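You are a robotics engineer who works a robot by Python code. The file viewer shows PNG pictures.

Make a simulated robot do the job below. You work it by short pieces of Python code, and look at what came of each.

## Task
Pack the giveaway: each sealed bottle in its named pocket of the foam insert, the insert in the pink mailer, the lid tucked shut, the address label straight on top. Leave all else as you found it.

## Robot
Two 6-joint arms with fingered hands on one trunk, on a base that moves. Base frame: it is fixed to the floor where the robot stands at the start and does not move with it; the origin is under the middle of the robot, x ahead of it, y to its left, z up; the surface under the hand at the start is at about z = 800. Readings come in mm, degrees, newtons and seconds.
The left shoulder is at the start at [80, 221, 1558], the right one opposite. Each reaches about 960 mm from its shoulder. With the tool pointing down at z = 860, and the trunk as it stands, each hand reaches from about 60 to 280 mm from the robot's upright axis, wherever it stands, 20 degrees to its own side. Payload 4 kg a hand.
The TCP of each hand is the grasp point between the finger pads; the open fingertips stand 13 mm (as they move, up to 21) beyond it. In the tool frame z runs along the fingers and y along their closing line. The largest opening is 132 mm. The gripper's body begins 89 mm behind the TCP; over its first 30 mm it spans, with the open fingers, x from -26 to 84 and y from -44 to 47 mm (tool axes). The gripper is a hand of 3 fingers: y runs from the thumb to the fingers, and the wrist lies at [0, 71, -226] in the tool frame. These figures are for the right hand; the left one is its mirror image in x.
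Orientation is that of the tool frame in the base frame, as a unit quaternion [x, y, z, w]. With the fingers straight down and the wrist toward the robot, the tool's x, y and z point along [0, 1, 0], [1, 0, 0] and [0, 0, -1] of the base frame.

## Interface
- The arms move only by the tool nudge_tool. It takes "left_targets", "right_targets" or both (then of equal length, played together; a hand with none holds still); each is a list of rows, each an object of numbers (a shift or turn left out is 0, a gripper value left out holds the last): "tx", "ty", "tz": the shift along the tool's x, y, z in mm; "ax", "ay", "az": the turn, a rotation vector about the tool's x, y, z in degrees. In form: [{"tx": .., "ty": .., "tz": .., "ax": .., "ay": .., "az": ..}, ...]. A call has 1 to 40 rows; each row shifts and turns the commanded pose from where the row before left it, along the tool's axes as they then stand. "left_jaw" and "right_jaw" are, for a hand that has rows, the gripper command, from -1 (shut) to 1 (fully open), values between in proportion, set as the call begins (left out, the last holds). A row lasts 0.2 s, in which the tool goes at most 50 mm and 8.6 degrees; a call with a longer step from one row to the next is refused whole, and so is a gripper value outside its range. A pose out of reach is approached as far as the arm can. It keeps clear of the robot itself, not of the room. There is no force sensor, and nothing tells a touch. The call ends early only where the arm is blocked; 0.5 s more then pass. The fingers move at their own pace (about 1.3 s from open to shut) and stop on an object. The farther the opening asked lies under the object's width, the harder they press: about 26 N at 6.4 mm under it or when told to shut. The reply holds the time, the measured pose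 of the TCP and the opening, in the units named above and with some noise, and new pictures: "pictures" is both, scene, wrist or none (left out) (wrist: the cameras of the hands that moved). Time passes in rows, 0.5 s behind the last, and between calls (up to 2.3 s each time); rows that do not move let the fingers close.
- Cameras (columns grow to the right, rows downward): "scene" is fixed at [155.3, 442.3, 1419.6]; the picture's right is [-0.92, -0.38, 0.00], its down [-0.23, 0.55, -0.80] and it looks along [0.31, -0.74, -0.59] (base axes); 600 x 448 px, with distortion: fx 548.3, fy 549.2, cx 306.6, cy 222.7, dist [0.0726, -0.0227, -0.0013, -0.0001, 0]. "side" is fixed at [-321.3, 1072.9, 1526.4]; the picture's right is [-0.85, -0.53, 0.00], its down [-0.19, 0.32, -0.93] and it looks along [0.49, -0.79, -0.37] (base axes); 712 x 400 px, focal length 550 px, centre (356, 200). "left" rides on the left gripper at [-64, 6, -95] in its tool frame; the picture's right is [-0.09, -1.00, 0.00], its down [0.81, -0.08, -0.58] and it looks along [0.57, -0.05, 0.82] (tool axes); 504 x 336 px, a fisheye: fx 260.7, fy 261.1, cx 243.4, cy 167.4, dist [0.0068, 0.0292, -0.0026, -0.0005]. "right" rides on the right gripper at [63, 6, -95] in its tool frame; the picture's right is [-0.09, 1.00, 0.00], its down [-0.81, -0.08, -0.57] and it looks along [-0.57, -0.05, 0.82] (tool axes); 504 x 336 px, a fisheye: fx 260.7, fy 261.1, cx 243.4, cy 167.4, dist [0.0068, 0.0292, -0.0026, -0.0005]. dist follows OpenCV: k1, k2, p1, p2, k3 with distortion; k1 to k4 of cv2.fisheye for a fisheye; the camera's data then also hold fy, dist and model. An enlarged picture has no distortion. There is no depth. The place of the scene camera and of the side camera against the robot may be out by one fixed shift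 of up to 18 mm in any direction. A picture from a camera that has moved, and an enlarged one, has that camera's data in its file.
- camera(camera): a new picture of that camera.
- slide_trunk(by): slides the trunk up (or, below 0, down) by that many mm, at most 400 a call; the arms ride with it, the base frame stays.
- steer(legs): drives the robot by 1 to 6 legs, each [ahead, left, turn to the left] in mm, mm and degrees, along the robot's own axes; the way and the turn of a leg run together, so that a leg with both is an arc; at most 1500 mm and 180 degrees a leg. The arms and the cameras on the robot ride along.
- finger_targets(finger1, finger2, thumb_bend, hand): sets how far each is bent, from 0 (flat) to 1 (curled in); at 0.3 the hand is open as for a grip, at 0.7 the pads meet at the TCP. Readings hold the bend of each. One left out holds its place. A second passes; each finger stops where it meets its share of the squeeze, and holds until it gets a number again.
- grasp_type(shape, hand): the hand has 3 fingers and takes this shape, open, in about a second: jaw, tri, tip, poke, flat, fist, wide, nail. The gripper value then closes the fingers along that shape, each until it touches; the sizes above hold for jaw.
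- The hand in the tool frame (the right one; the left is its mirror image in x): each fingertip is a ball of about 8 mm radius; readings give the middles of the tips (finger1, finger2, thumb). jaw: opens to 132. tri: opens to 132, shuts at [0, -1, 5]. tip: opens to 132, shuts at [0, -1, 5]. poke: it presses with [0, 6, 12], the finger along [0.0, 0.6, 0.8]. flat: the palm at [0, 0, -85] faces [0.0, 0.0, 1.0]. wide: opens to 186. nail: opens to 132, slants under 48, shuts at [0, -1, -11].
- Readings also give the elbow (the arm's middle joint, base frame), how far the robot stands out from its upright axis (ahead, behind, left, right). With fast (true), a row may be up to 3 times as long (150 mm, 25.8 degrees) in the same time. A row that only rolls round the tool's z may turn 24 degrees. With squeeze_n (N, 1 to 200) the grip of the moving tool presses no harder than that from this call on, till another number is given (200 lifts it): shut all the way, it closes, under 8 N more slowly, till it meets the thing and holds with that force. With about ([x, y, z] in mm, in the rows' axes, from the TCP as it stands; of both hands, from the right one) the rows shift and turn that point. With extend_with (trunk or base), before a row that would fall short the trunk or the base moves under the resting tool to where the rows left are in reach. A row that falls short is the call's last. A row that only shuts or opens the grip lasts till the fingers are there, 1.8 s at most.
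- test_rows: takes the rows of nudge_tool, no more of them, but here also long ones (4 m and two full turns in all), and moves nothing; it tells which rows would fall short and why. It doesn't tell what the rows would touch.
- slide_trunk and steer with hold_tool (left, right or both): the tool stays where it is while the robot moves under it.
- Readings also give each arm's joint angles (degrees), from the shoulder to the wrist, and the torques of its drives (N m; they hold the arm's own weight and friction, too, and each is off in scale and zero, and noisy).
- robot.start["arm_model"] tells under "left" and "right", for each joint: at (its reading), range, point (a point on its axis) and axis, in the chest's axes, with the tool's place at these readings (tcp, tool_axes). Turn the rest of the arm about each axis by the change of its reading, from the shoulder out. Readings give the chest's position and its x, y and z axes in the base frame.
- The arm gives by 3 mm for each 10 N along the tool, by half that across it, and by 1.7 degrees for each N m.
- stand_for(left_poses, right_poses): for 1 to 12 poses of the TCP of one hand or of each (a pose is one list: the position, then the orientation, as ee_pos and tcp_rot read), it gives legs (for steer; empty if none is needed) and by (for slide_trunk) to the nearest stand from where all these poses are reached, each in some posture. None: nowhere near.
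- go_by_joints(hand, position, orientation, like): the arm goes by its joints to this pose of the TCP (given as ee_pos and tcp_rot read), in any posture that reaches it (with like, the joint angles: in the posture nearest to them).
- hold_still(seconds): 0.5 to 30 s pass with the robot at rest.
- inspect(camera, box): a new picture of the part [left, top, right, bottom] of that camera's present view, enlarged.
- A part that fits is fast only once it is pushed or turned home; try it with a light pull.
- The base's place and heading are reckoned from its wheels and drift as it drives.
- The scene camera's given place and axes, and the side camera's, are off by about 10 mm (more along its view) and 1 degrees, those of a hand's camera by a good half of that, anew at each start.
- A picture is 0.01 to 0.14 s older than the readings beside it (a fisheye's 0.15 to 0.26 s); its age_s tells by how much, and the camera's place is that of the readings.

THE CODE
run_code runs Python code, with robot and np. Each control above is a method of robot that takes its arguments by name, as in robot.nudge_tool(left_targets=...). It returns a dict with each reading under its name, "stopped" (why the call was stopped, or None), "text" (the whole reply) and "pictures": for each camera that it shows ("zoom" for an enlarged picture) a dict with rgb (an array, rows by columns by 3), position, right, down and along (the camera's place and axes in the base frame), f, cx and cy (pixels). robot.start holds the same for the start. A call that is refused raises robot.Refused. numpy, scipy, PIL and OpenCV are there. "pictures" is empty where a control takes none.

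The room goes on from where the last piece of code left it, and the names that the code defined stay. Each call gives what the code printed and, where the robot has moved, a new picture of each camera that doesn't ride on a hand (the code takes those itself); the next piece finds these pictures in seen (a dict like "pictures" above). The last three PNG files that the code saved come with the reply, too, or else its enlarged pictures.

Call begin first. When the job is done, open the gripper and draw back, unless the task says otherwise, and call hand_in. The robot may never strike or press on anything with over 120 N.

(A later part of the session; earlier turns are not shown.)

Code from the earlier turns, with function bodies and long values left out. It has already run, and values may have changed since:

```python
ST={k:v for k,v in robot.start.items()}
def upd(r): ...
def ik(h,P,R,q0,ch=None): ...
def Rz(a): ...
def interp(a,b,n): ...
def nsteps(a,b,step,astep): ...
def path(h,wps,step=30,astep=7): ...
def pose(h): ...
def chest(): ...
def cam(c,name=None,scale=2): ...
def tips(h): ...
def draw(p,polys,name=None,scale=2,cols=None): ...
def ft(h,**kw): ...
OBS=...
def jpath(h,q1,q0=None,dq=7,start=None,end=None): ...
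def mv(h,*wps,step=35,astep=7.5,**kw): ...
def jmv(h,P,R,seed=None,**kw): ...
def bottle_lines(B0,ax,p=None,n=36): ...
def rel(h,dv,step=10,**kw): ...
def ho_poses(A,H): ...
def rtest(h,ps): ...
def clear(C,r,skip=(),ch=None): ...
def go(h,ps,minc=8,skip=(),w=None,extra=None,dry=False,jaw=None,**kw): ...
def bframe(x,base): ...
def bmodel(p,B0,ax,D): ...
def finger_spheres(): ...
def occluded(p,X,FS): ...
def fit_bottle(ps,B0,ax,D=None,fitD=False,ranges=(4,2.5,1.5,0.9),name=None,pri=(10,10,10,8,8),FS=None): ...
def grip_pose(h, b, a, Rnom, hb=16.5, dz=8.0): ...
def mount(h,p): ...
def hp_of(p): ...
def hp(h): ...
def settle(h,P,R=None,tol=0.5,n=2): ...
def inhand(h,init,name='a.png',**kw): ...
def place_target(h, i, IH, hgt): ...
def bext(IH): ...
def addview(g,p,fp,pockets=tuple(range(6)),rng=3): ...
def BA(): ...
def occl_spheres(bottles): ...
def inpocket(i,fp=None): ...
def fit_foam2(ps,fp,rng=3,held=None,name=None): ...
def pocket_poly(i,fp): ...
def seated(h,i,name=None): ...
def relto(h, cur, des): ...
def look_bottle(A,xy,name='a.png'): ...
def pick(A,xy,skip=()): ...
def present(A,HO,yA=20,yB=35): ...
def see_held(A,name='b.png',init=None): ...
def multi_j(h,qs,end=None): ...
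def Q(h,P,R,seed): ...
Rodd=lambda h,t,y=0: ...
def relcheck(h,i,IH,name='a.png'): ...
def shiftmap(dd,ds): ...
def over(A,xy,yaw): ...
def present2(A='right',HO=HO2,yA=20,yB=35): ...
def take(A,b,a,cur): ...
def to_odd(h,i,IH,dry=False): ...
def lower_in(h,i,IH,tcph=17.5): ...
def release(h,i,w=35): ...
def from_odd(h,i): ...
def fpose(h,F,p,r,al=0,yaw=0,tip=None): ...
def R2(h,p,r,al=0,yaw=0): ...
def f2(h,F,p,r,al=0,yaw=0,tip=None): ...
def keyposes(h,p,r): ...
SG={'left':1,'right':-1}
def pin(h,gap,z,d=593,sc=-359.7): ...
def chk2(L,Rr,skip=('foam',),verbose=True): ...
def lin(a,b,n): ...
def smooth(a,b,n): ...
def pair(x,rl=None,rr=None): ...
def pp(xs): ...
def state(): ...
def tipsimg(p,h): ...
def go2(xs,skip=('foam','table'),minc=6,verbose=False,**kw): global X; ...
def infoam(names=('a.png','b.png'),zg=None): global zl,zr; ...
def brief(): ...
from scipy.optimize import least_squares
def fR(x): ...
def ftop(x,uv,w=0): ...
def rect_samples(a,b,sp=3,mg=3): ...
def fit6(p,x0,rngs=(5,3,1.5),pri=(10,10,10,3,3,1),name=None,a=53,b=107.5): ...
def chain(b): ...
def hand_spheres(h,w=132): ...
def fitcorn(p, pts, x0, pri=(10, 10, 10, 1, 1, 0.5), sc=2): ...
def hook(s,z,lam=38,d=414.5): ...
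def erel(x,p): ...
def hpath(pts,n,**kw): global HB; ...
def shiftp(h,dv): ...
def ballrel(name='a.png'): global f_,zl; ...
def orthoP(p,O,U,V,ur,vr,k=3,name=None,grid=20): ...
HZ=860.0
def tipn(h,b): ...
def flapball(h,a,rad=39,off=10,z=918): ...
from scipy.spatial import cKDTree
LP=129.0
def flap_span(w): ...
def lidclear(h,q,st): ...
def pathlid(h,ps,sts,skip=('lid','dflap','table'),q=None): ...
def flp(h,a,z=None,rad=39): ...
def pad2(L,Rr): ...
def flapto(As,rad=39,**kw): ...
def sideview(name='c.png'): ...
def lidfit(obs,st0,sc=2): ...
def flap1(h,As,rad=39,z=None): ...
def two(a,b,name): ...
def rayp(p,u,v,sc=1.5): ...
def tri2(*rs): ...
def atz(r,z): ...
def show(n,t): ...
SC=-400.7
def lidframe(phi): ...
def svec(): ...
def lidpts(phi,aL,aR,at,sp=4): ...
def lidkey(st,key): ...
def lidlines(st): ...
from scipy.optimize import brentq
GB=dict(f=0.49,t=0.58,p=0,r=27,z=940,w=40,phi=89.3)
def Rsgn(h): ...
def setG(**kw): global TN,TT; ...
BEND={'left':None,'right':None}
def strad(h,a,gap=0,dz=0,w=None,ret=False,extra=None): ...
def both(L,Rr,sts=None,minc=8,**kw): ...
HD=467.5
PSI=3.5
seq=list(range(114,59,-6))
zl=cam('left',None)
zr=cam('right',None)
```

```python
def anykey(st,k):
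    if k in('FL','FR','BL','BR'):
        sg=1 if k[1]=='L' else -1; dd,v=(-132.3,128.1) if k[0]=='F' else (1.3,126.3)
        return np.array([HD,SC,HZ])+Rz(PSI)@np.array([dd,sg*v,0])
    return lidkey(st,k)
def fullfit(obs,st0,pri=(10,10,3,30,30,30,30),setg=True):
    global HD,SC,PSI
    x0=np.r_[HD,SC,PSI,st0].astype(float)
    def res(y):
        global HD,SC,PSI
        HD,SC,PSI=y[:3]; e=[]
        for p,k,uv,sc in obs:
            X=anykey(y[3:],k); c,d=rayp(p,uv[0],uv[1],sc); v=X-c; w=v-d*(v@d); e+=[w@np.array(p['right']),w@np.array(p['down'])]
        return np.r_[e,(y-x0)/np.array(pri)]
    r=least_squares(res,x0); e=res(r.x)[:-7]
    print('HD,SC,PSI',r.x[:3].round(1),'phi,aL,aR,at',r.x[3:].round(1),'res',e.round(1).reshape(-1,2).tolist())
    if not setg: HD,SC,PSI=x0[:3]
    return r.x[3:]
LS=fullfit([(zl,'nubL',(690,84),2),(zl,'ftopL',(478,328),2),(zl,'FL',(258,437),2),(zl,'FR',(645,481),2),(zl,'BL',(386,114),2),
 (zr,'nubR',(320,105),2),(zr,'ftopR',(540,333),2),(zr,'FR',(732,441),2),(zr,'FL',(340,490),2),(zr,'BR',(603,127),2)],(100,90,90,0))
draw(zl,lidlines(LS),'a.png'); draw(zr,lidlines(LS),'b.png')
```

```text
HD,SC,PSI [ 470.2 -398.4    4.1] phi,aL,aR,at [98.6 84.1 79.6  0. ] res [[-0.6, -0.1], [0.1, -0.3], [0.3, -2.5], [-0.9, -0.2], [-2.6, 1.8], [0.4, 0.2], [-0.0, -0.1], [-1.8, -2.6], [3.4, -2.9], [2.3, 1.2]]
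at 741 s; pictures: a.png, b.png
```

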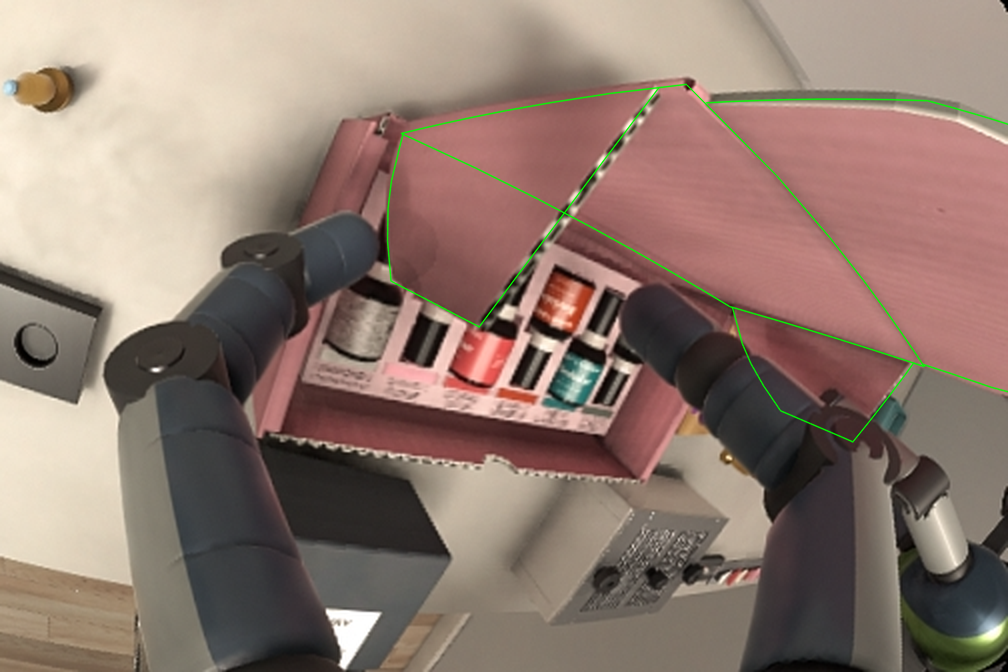

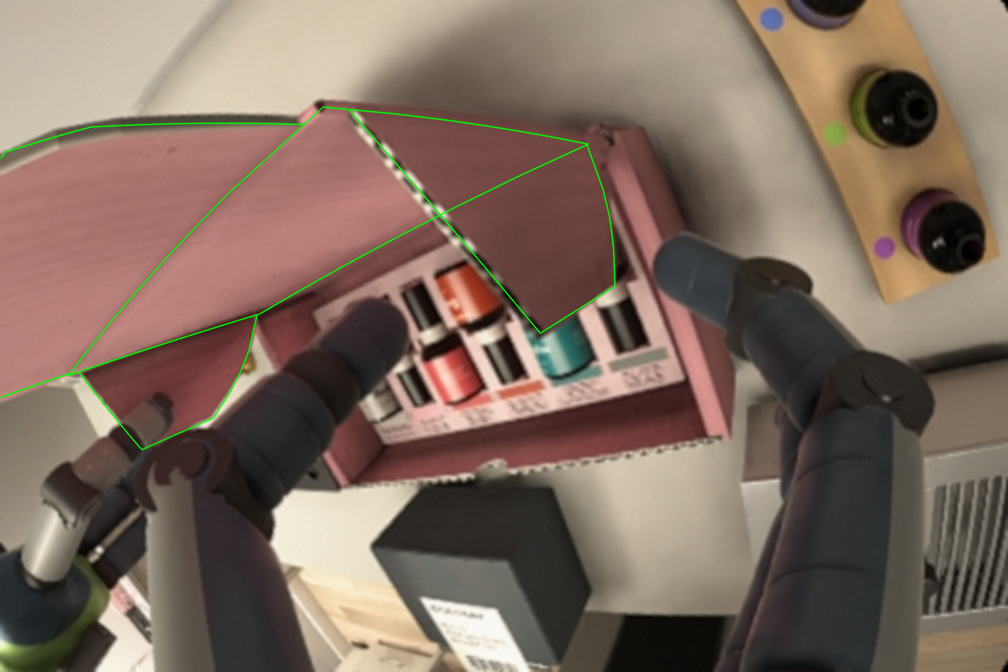

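```python
GB['phi']=98.6
def ovf(h,a): return strad(h,a,extra=8,w=33+8*np.radians(max(a-82,0)))
seq=[64,70,76,82,88,94,100,106,112,117,121]
L=[ovf('left',a) for a in seq]; Rr=[ovf('right',a) for a in seq]
both(L,Rr,[(98.6,max(a,84),max(a,80),0) for a in seq]); state()
zl=cam('left',None); zr=cam('right',None); draw(zl,lidlines((98.6,121,121,0)),'a.png'); draw(zr,lidlines((98.6,121,121,0)),'b.png'); sv=sideview()
```

```text
left ik 0.0 q [-14. -23.   0. 113.  48. -39. 114.] {'fL': (0, 10), 'panel': (6, 8), 'tuck': (6, 10), 'box': (59, 7), 'printer': (95, 9), 'nails': (106, 0)}
right ik 0.0 q [ -7. -19.   0. 110.  57. -51. 102.] {'fR': (0, 10), 'panel': (7, 9), 'tuck': (7, 9), 'box': (59, 7), 'openb': (72, 0), 'openb2': (81, 0)}
left [0.49, 0.28, 0.56] [[437.7, -298.0, 942.6], [401.7, -289.0, 926.6], [467.7, -359.7, 972.5]] tq [-1.83, 1.69, -0.14, 8.44, 0.57, 0.46, 0.05]
right [0.49, 0.28, 0.57] [[451.1, -505.4, 945.6], [417.0, -518.7, 928.1], [471.8, -439.9, 975.2]] tq [0.71, 4.57, 0.47, 8.54, 0.82, 0.49, -0.13]
at 745 s; pictures: scene, side, a.png, b.png, c.png
```

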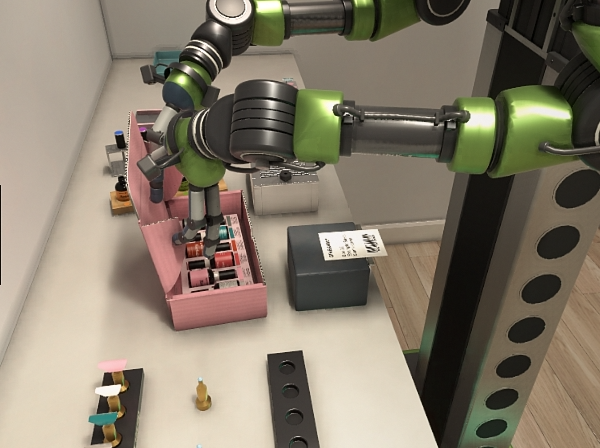

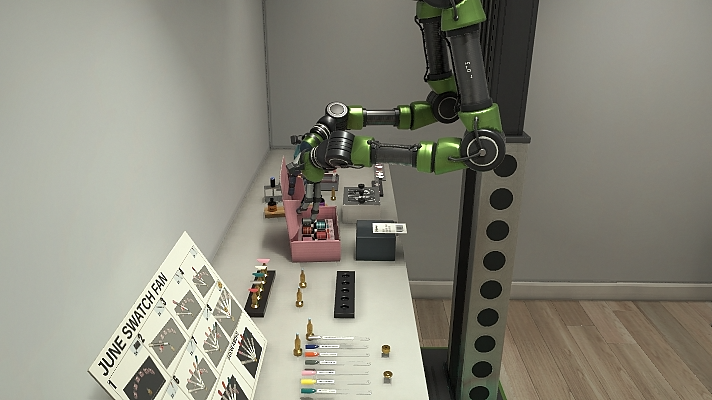

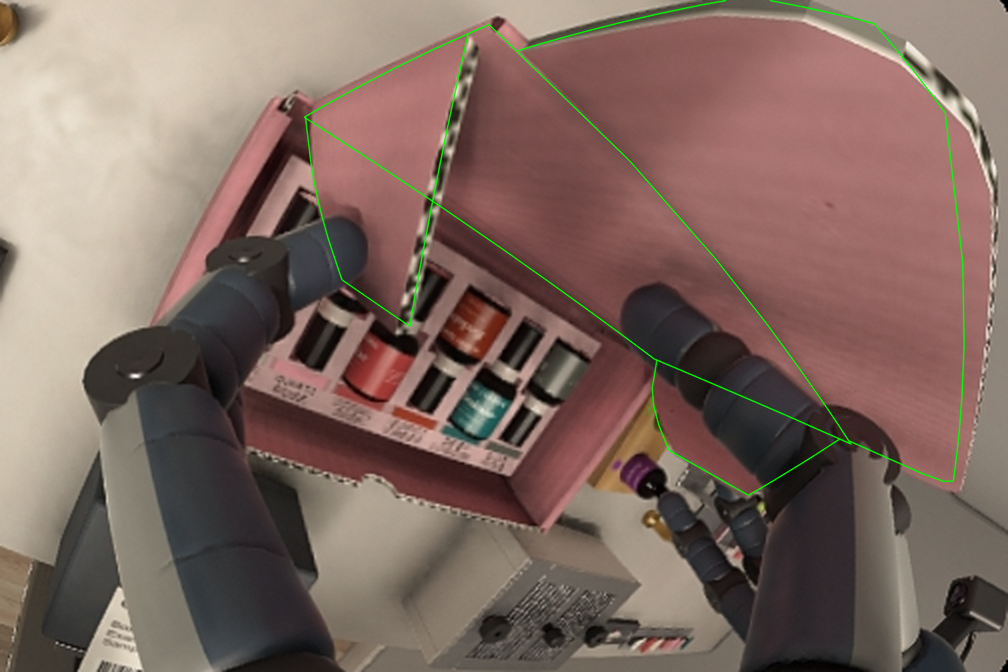

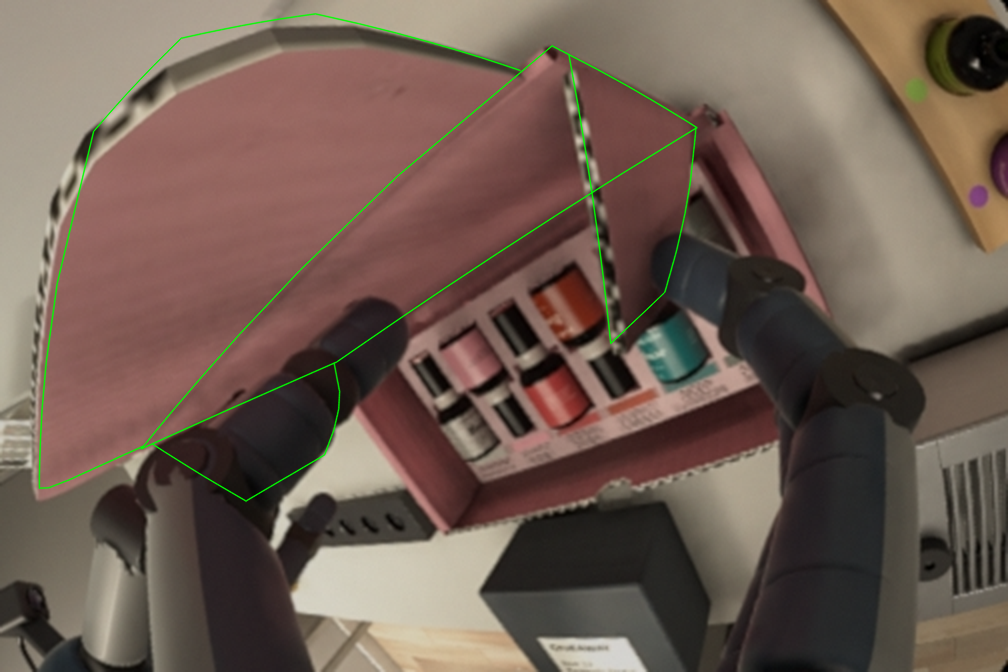

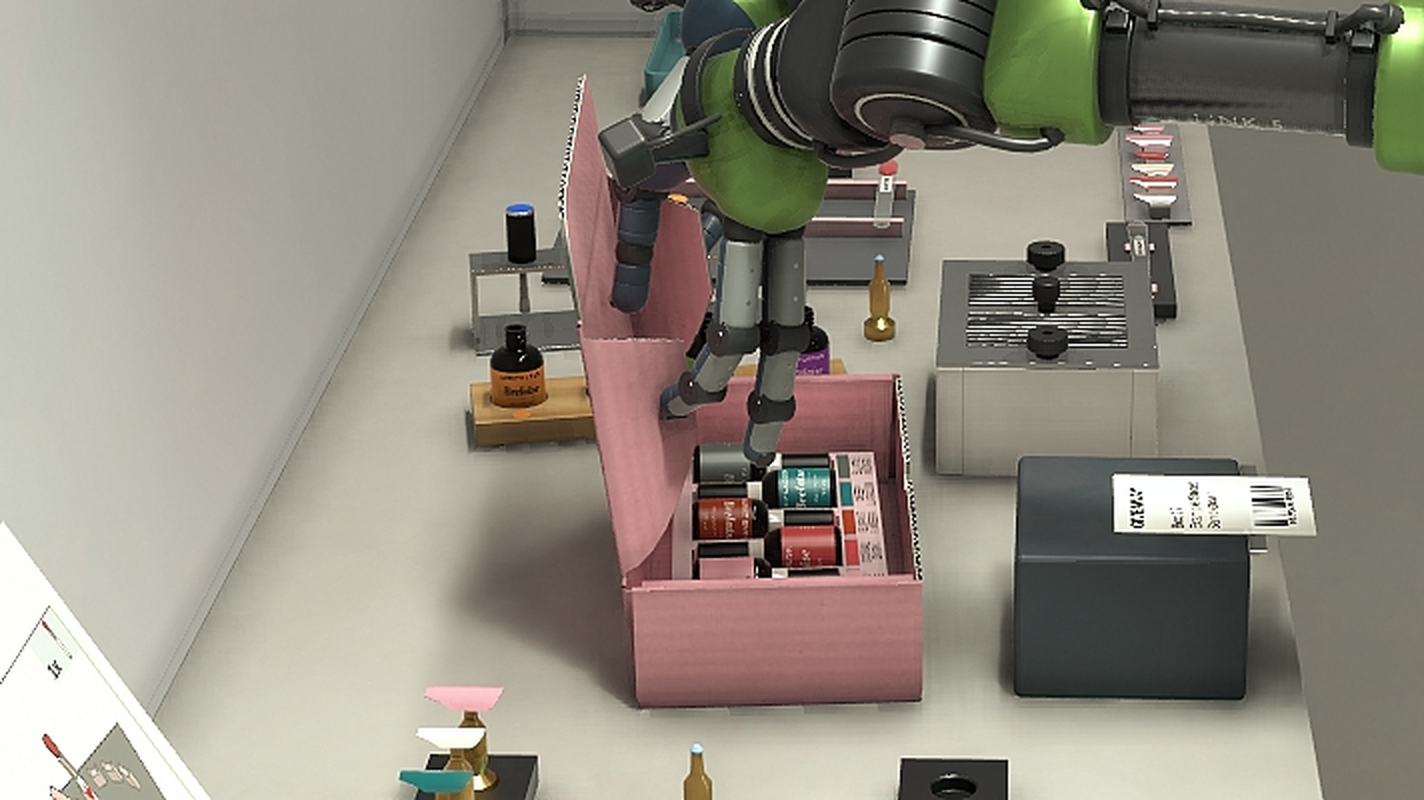

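```python
both([ovf('left',a) for a in (123,125.5)],[ovf('right',a) for a in (124,127)])
upd(robot.hold_still(seconds=1.0))
zl=cam('left',None); draw(zl,lidlines((98.6,124,124,0)),'c.png')
seq=[120,114,108,102,96,90,84,78,72,66]
both([ovf('left',a) for a in seq],[ovf('right',a) for a in seq])
for h in SG: ft(h,finger1=GB['f'],thumb_bend=GB['t'])
zl=cam('left',None); zr=cam('right',None); draw(zl,lidlines((98.6,90,90,0)),'a.png'); draw(zr,lidlines((98.6,90,90,0)),'b.png')
```

```text
{'finger1': 0.49, 'thumb_bend': 0.58} [0.49, 0.28, 0.56] [[-12.5, 43.0, 4.7], [12.6, 75.5, 3.6], [0.1, -30.8, 4.0]]
{'finger1': 0.49, 'thumb_bend': 0.58} [0.49, 0.28, 0.57] [[12.3, 42.7, 4.5], [-12.2, 75.6, 4.4], [0.2, -30.6, 3.2]]
at 754 s; pictures: scene, side, c.png, a.png, b.png
```

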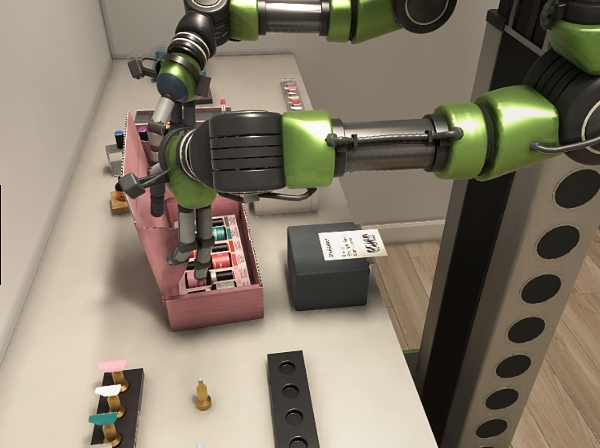

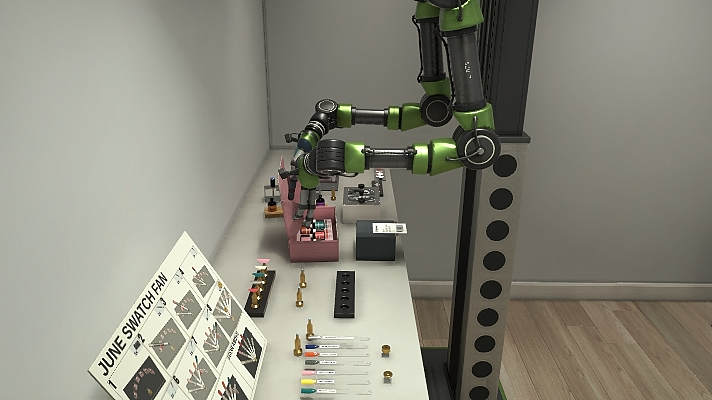

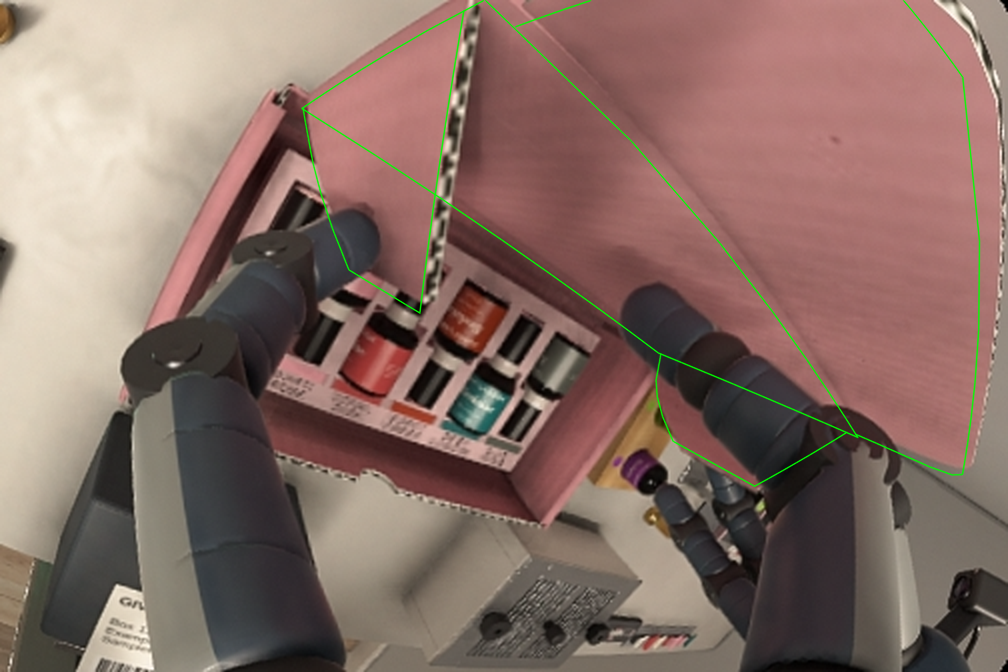

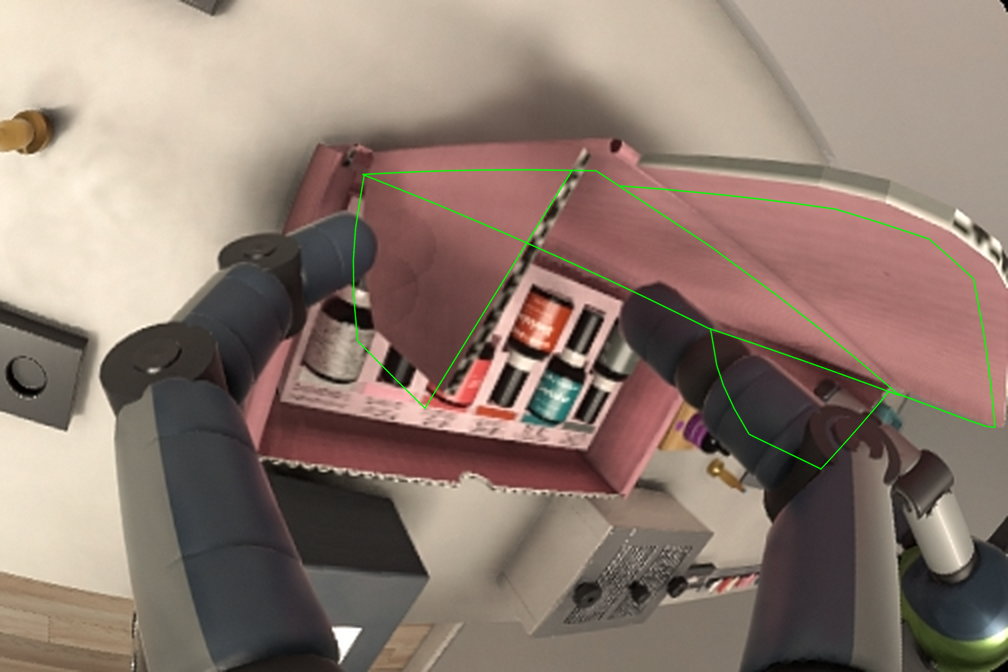

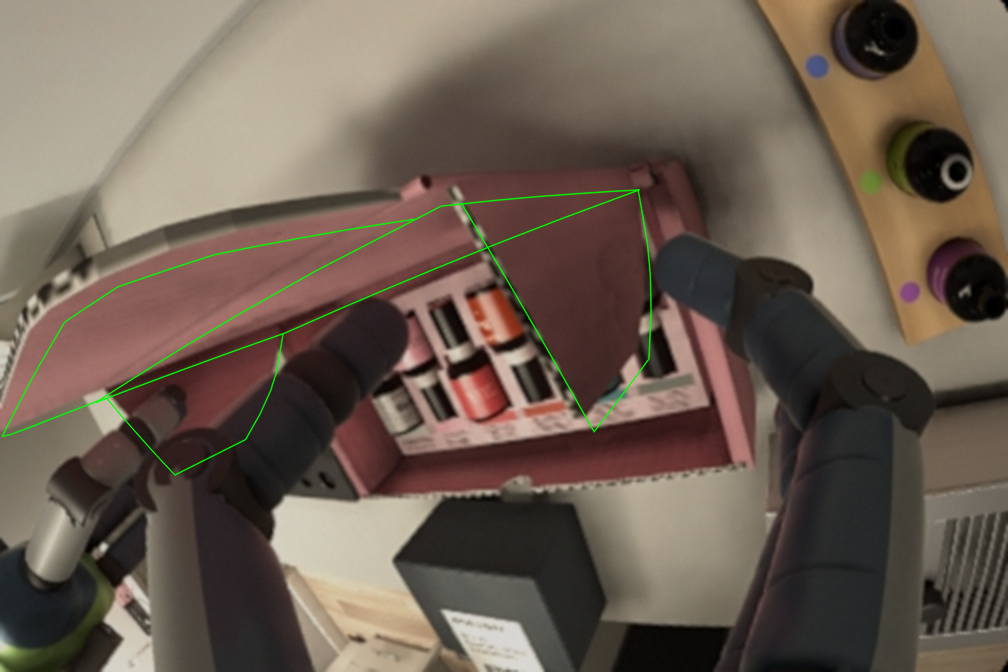

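```python
LS=fullfit([(zl,'nubL',(614,147),2),(zl,'ftopL',(447,397),2),(zl,'FL',(256,458),2),(zl,'FR',(627,497),2),
 (zr,'nubR',(424,182),2),(zr,'ftopR',(583,413),2),(zr,'FR',(754,465),2),(zr,'FL',(358,497),2)],(100,90,90,0))
ups={h:[shiftp(h,Rz(PSI)@np.array([-6*min(k,2),SG[h]*1.0*k,14*k])) for k in range(1,8)] for h in SG}
both(ups['left'],ups['right'],tuple(LS))
zl=cam('left','a.png'); zr=cam('right','b.png'); sv=sideview()
```

```text
HD,SC,PSI [ 474.4 -399.7    3.9] phi,aL,aR,at [98.7 92.2 92.6  0. ] res [[0.1, 0.3], [0.2, -1.2], [-6.5, -2.9], [-0.9, -1.8], [2.1, -0.5], [0.1, 0.6], [1.1, -1.5], [6.0, -0.0]]
left ik 0.0 q [  1. -21.   0. 128.  54. -69. 110.] {'fL': (16, 0), 'panel': (19, 0), 'tuck': (20, 0), 'box': (77, 0), 'printer': (115, 0), 'nails': (119, 0)}
right ik 0.0 q [  5. -16.   0. 123.  60. -79. 104.] {'fR': (13, 0), 'panel': (19, 0), 'tuck': (20, 0), 'box': (77, 0), 'openb': (84, 0), 'openb2': (95, 0)}
at 757 s; pictures: scene, side, a.png, b.png, c.png
```

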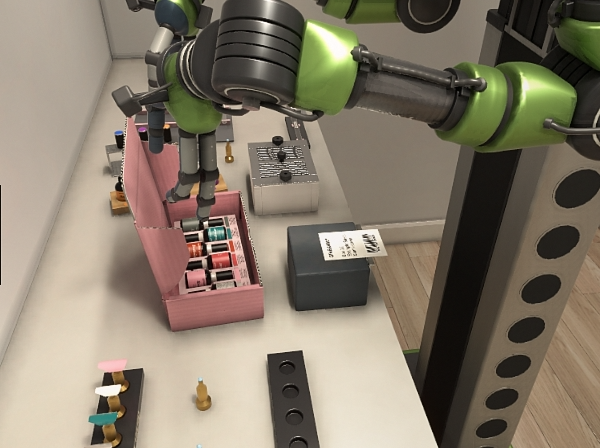

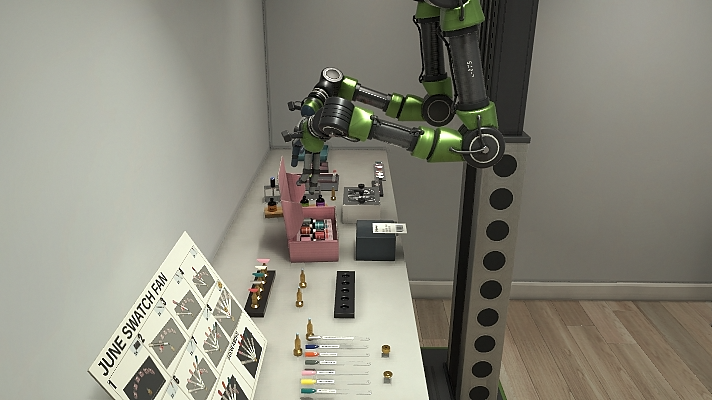

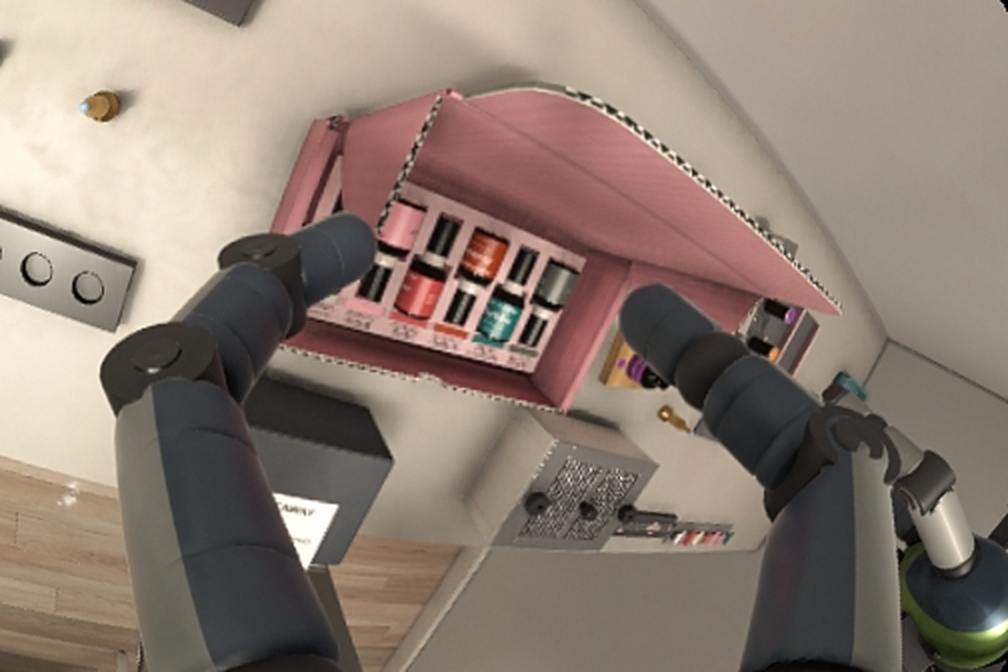

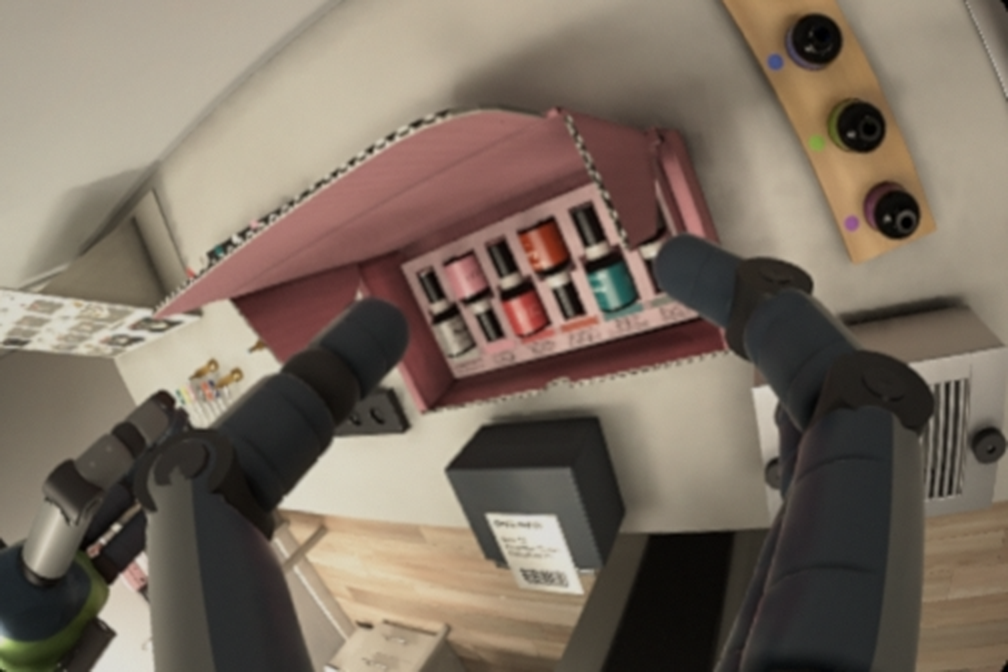

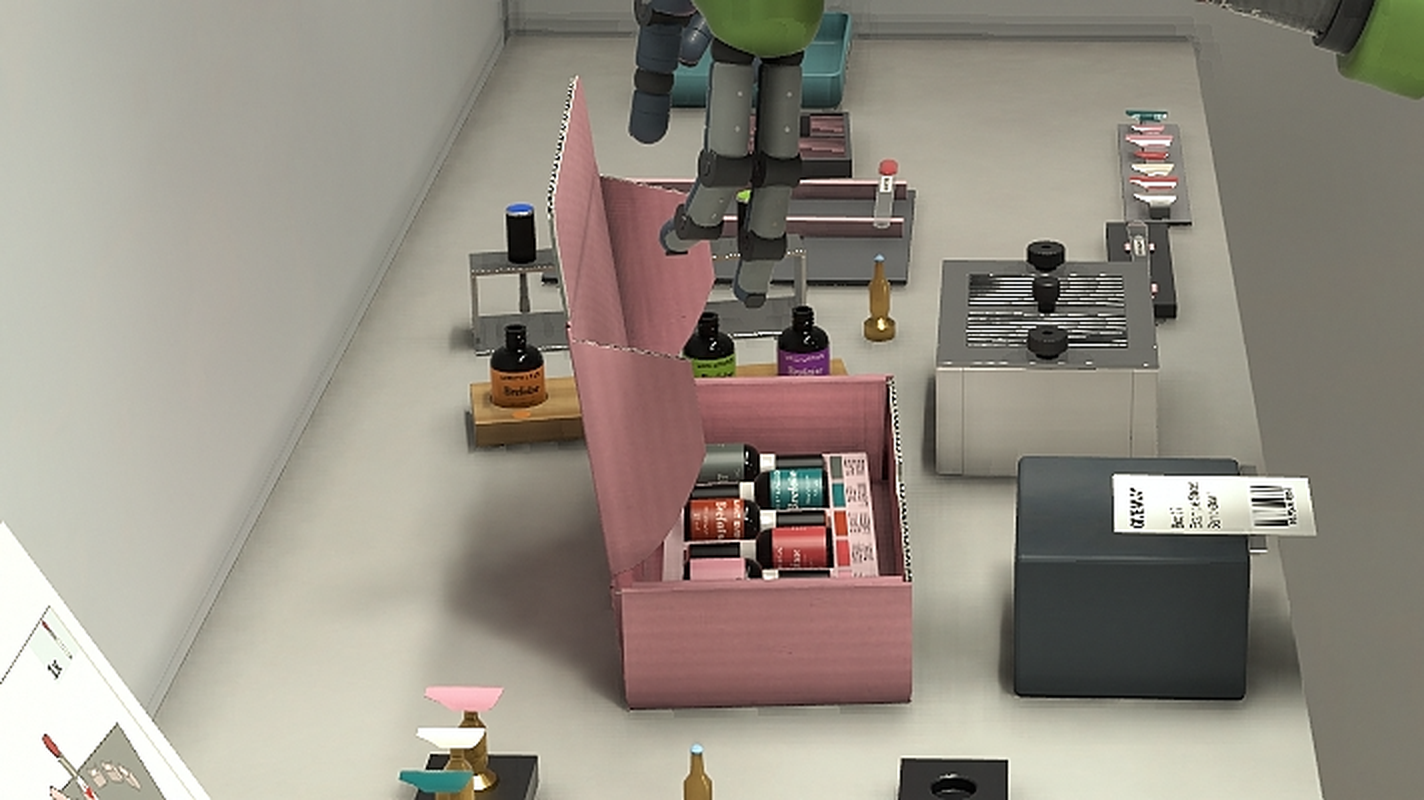

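```python
LS=fullfit([(zl,'nubL',(451,93),2),(zl,'ftopL',(380,238),2),(zl,'FR',(566,411),2),(zl,'BL',(330,121),2),(zl,'nubR',(762,298),2),
 (zr,'nubR',(556,111),2),(zr,'ftopR',(628,247),2),(zr,'FL',(420,413),2),(zr,'BR',(663,131),2),(zr,'nubL',(232,299),2)],LS)
def RP(th,yaw=0,roll=0):
    t=np.radians(th); z=np.array([np.sin(t),0,-np.cos(t)]); y=np.array([np.cos(t),0,np.sin(t)]); return Rz(yaw)@np.c_[np.cross(y,z),y,z]@Rz(roll)
TG=dict(f=0.75,t=0.38,w=38,phi=float(LS[0]),N=np.array([0,-1.,1.]),T=np.array([0,-60.,4.5]),v=0,amax=58)
def tuckpose(a,gapN=0,gapT=0,ret=False,w=None):
    phi=TG['phi']; O,e,n=lidframe(phi); w=w or TG['w']
    def Npos(a):
        ar=np.radians(a); off=9.5+gapN; return O+svec()*TG['v']+e*(LP+w*np.cos(ar)+off*np.sin(ar))+n*(-w*np.sin(ar)+off*np.cos(ar))
    Nc=Npos(min(a,TG['amax']))
    th=brentq(lambda t:(Nc+RP(t,PSI)@(TG['T']-TG['N'])-O)@n+9.5+gapT,10,130); R=RP(th,PSI); N=Npos(a)
    if ret: Tp=N+R@(TG['T']-TG['N'])-O; return th,Tp@e-LP,Tp@n
    return N-R@TG['N'],R
print([np.round(tuckpose(a,ret=True)).tolist() for a in(0,20,40,58,80,100)],np.round(tuckpose(0,8,5,ret=True)))
h='right'; BEND[h]=[0.75,0.75,0.38]
ch0=chest()
for bd,bs in ((22,-395),(-80,-395),(-150,-395),(-80,-250),(-150,-250)):
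    ch=(ch0[0]+np.array([bd-22.5,bs+395,0]),ch0[1]); out=[]
    for a in (0,30,58,100):
        P,R=tuckpose(a); best=None
        for sd in ([-20,-10,0,110,0,-30,0],[-20,-10,0,110,60,-30,-60],[-20,-10,0,110,-60,30,60],[-20,-10,0,110,90,30,-90]):
            q,e=ik(h,P,R,np.array(sd,float),ch)
            if best is None or e<best[1]-0.1: best=(q,e)
        out.append((a,np.round(best[0]).astype(int).tolist(),round(best[1])))
    print(bd,bs,out)
Ch,rh=hand_spheres(h)
for a in (0,20,40,58,80,100):
    P,R=tuckpose(a); C=Ch@R.T+P; Lp=lidpts(TG['phi'],92,92,a); dd,_=cKDTree(np.vstack(list(Lp.values()))).query(C); c=dd-rh-1.5; o=np.argsort(c)[:7]
    print(a,[(Ch[i].round(0).tolist(),round(c[i])) for i in o if Ch[i][0]>=0])
BEND={'left':None,'right':None}
```

```text
HD,SC,PSI [ 474.  -397.6    3.8] phi,aL,aR,at [98.3 97.3 93.6  0. ] res [[-3.1, 0.8], [0.2, -1.2], [-2.9, -0.5], [-0.1, -0.3], [4.1, 0.4], [2.7, -0.4], [0.0, 0.0], [3.2, -0.9], [1.1, -0.8], [-6.8, 1.1]]
[[60.0, -18.0, -10.0], [73.0, -20.0, -10.0], [86.0, -23.0, -9.0], [96.0, -28.0, -9.0], [96.0, -40.0, -18.0], [96.0, -54.0, -21.0]] [ 46. -12. -15.]
22 -395 [(0, [-40, -7, 0, 111, -11, -87, 35], 0), (30, [-48, -16, 0, 108, -30, -65, 51], 0), (58, [-55, -18, 0, 98, -54, -52, 76], 0), (100, [-58, -18, 0, 94, -58, -52, 82], 0)]
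-80 -395 [(0, [-31, 5, 0, 97, -9, -85, 26], 0), (30, [-36, -4, 0, 97, -23, -60, 38], 0), (58, [-40, -8, 0, 89, -47, -42, 61], 0), (100, [-42, -9, 0, 85, -52, -40, 68], 0)]
-150 -395 [(0, [-26, 15, 0, 84, -7, -81, 23], 0), (30, [-30, 5, 0, 87, -20, -57, 32], 0), (58, [-33, 1, 0, 79, -43, -36, 54], 0), (100, [-34, 0, 0, 76, -47, -35, 60], 0)]
-80 -250 [(0, [-11, -3, 0, 106, -2, -84, 7], 0), (30, [-12, -14, 0, 106, -7, -53, 11], 0), (58, [-14, -18, 0, 97, -19, -26, 23], 0), (100, [-14, -19, 0, 94, -24, -22, 28], 0)]
-150 -250 [(0, [-9, 8, 0, 94, -2, -82, 5], 0), (30, [-10, -3, 0, 96, -5, -54, 8], 0), (58, [-11, -8, 0, 88, -13, -26, 16], 0), (100, [-11, -9, 0, 85, -16, -22, 19], 0)]
0 [([12.0, 10.0, -4.0], -1), ([0.0, -60.0, 5.0], -1), ([12.0, 18.0, -8.0], 0), ([12.0, 2.0, 0.0], 0)]
20 [([0.0, -60.0, 5.0], -1), ([12.0, 10.0, -4.0], 0), ([12.0, 2.0, 0.0], 0), ([12.0, 18.0, -8.0], 1)]
40 [([0.0, -60.0, 5.0], -1), ([12.0, 2.0, 0.0], 1), ([12.0, 10.0, -4.0], 2), ([12.0, 18.0, -8.0], 4)]
58 [([0.0, -60.0, 5.0], -1), ([12.0, 2.0, 0.0], 1), ([12.0, 10.0, -4.0], 3), ([12.0, 18.0, -8.0], 6)]
80 [([12.0, 2.0, 0.0], 2), ([12.0, 10.0, -4.0], 7), ([0.0, -60.0, 5.0], 8), ([12.0, 18.0, -8.0], 12)]
100 [([12.0, 2.0, 0.0], 2), ([12.0, 10.0, -4.0], 10), ([0.0, -60.0, 5.0], 11), ([12.0, 18.0, -8.0], 17)]
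at 757 s; pictures: none, as the robot has not moved
```

```python
LS=np.array([98.4,94,93,0.])
OBS['lid']=((465,512),(-520,-280),(858,1043)); OBS['dflap']=((425,500),(-520,-275),(858,990)); OBS['box']=((333,486),(-540,-268),(798,861))
mv('left',shiftp('left',[-5,20,25]),f2('left',(430,-120,1060),22,10),step=25,skip=('table',),minc=8)
mv('right',shiftp('right',[-10,0,45]),step=25,skip=('table',),minc=8)
ft('right',finger1=0.75,finger2=0.75,thumb_bend=0.38); upd(robot.hold_still(seconds=2.0))
P,R=pose('right'); tt=(tips('right')-P)@R; print(tt.round(1),ST['right_bend'])
TG['N']=tt[:2].mean(0)*[0,1,1]; TG['T']=tt[2]*[0,1,1]; TG['phi']=98.4
O,e,n=lidframe(98.4); P0,R0_=tuckpose(0,7,5)
jmv('right',P0+e*85,R0_,seed=np.array([-40,-7,0,111,-11,-87,35.]),dry=True)
```

```text
left rows 7 ik 0.0 jump 7 q [  20.  -15.    0.  129.   57. -107.   81.] {'lid': 34, 'dflap': 62, 'arm': 133, 'box': 172} 
left pos [ 423.57 -193.2  1075.4 ] err [ 0.23 -1.19 -1.08] [-0.06  0.04 -0.02] w 59.7 q [20.3, -15.7, 0.0, 130.1, 56.9, -106.7, 80.7]
right rows 2 ik 0.0 jump 4 q [  5. -15.   0. 131.  59. -84. 111.] {'lid': 28, 'dflap': 68, 'dust': 175, 'box': 180} 
right pos [ 442.84 -506.46 1106.2 ] err [-0.76 -1.07 -0.11] [ 0.08 -0.1  -0.21] w 59.7 q [5.8, -16.3, 0.0, 131.9, 59.0, -83.5, 110.9]
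{'finger1': 0.75, 'finger2': 0.75, 'thumb_bend': 0.38} [0.75, 0.66, 0.39] [[12.0, -1.4, -1.0], [-12.1, 12.9, 6.7], [0.3, -61.6, 4.5]]
[[ 12.   -1.4  -1. ]
 [-12.    0.9  -0.8]
 [  0.3 -61.6   4.5]] [0.75, 0.75, 0.39]
Traceback (most recent call last):
  File "code165", line 9, in <module>
    jmv('right',P0+e*85,R0_,seed=np.array([-40,-7,0,111,-11,-87,35.]),dry=True)
    ~~~^^^^^^^^^^^^^^^^^^^^^^^^^^^^^^^^^^^^^^^^^^^^^^^^^^^^^^^^^^^^^^^^^^^^^^^^
  File "code36", line 72, in jmv
    if e>1: raise Exception('no ik %.1f %s'%(e,q))
            ^^^^^^^^^^^^^^^^^^^^^^^^^^^^^^^^^^^^^^
Exception: no ik 3.8 [ -34.07    4.99    0.    116.     -3.5  -115.     28.69]
at 763 s; pictures: scene, side
```

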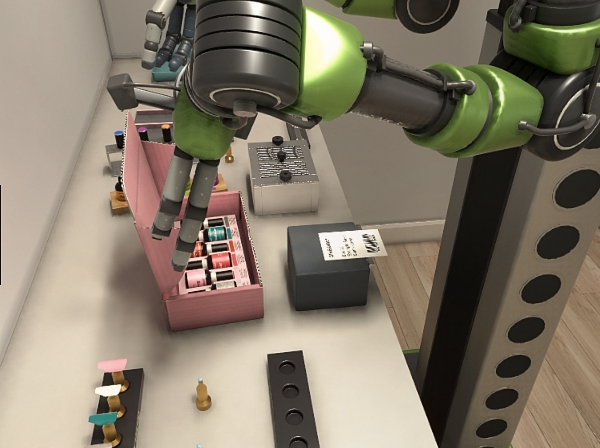

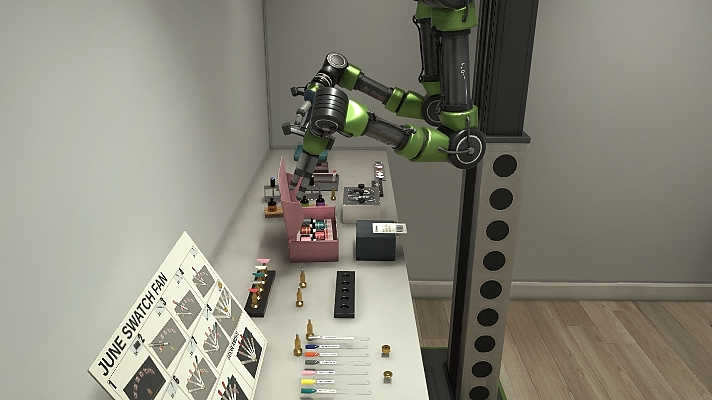

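```python
W1=(P0+e*38-n*75,RP(58,PSI)); W2=(P0+e*34,R0_); W3=(P0,R0_)
q1,er=ik('right',*W1,np.array([-40,-7,0,111,-11,-87,35.])); print(q1.round(),er)
ps1=jpath('right',q1,end=W1)
pathlid('right',ps1,tuple(LS))
ps2=[]
a=W1
for b in (W2,W3):
    nn=nsteps(a,b,10,3); ps2+=interp(a,b,nn); a=b
pathlid('right',ps2,tuple(LS),q=q1)
print(len(ps1),len(ps2))
As=list(range(0,103,6)); ps3=[tuckpose(a) for a in As]
both(None,ps1+ps2[::3]+ps3[::3],dry=True)
```

```text
[-46. -13.   0. 124. -12. -98.  40.] 9.392307914388996e-12
right ik 0.0 q [-46. -13.   0. 124. -12. -98.  40.] {'tuck': (34, 9), 'panel': (61, 9), 'fR': (73, 7), 'fL': (115, 15), 'box': (146, 12), 'printer': (162, 15)}
right ik 0.0 q [ -35.   -0.    0.  108.   -3. -102.   30.] {'panel': (2, 11), 'tuck': (2, 9), 'fL': (104, 11), 'fR': (104, 11), 'box': (107, 11), 'wall': (152, 7)}
16 12
dry ok 70 69
at 763 s; pictures: scene, side
```

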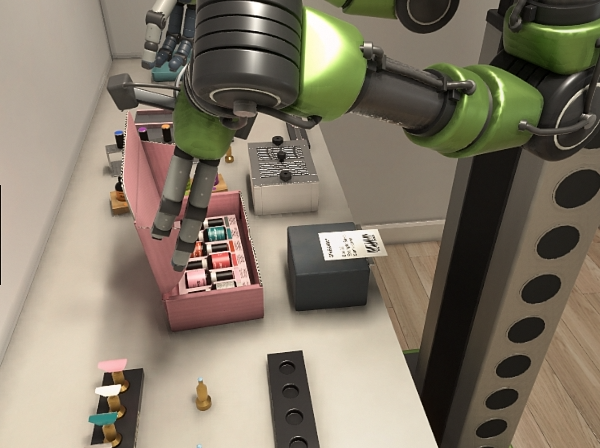

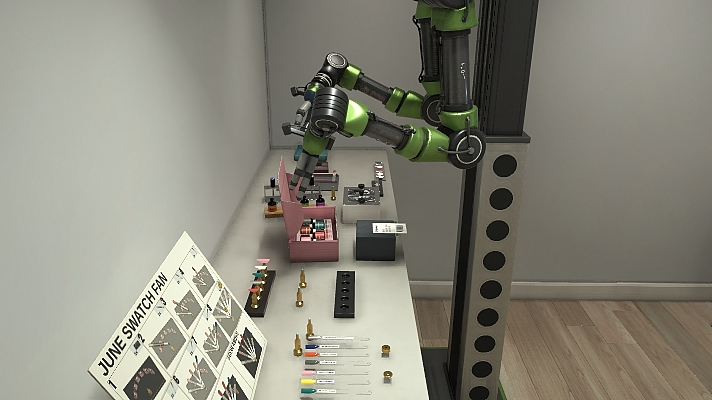

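```python
both(None,ps1)
mv('left',(np.array([470,-170,1190.]),R2('left',45,0)),step=25,skip=('table',),minc=8)
both(None,ps2[:8]); state()
zr=cam('right',None); draw(zr,lidlines(LS),'a.png'); sv=sideview()
```

```text
left rows 5 ik 0.0 jump 3 q [ 19. -15.   0. 144.  52. -96.  76.] {'lid': 79, 'arm': 95, 'dflap': 113, 'wall': 200} 
left pos [ 470.83 -172.43 1190.3 ] err [ 0.83 -2.43  0.3 ] [ 0.23 -0.15 -0.19] w 59.7 q [19.4, -15.8, 0.0, 145.0, 52.3, -96.4, 75.5]
left [0.49, 0.28, 0.56] [[482.3, -128.2, 1196.1], [463.9, -95.5, 1179.2], [472.7, -201.9, 1187.4]] tq [-1.35, 3.05, -0.22, 6.8, 0.58, 0.66, -0.18]
right [0.75, 0.75, 0.39] [[518.0, -384.1, 1055.9], [521.3, -407.9, 1057.4], [481.3, -398.4, 1008.5]] tq [1.01, 9.99, 0.43, 7.32, -0.27, 0.44, -0.15]
at 772 s; pictures: scene, side, a.png, c.png
```

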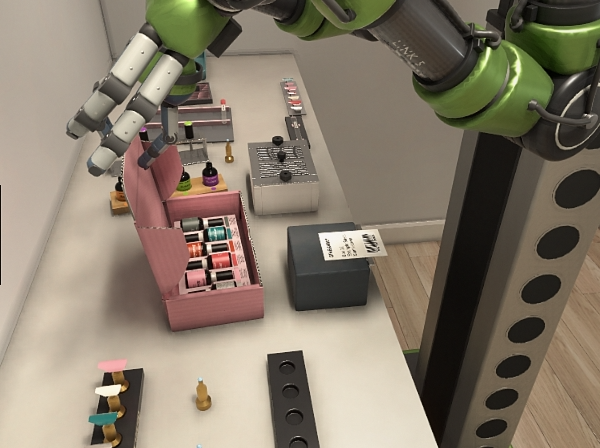

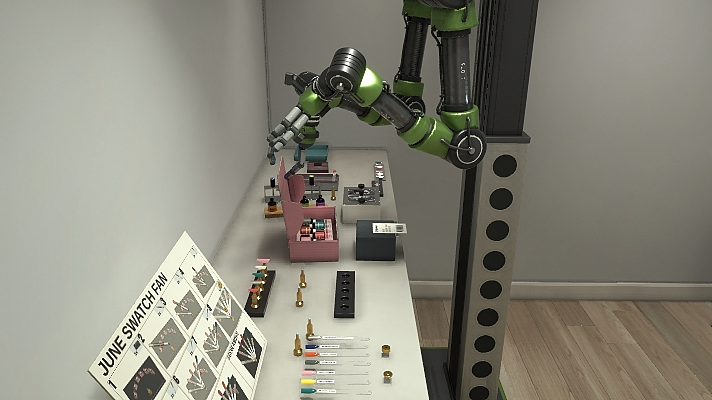

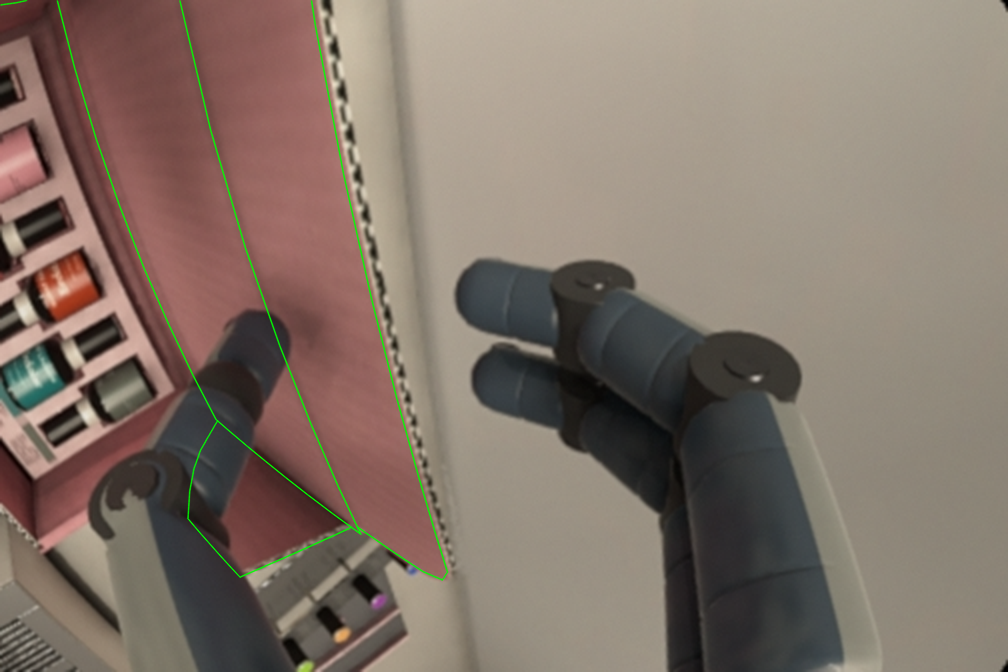

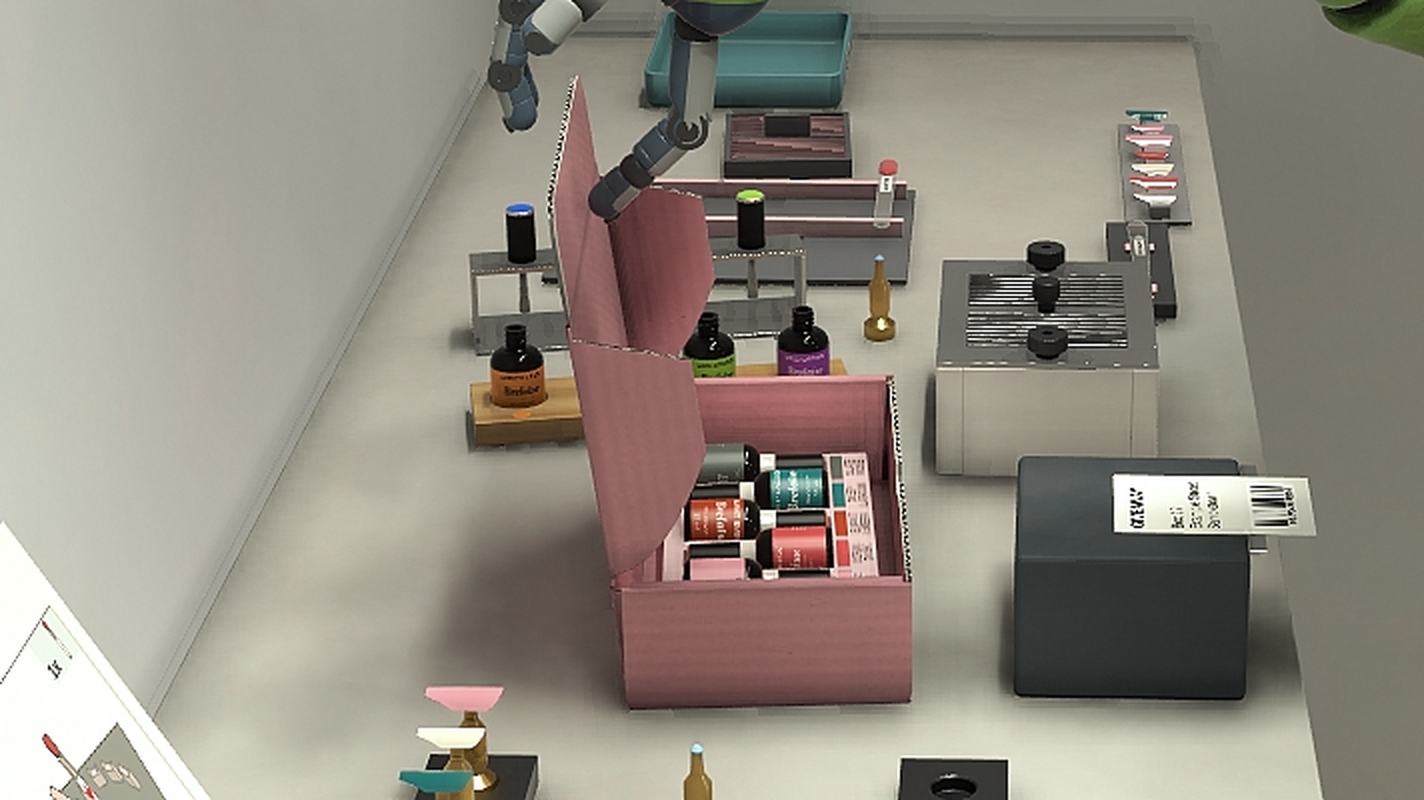

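```python
TG['w']=40
ps=path('right',[tuckpose(0,7,5)],8,3)+[tuckpose(0,4,2.5),tuckpose(0,1,0.5)]+[tuckpose(a) for a in range(2,51,4)]
both(None,ps); state()
zr=cam('right',None); draw(zr,lidlines((98.4,94,93,50)),'a.png'); sv=sideview()
```

```text
left [0.49, 0.28, 0.56] [[480.8, -129.1, 1197.9], [462.4, -96.5, 1181.0], [471.2, -202.8, 1189.2]] tq [-1.04, 3.06, 0.24, 7.12, 0.51, 0.6, -0.1]
right [0.75, 0.75, 0.37] [[469.4, -385.8, 1024.4], [472.0, -409.7, 1025.0], [475.2, -397.3, 962.0]] tq [0.98, 2.51, 0.48, 4.1, -0.03, 0.43, -0.2]
at 776 s; pictures: scene, side, a.png, c.png
```

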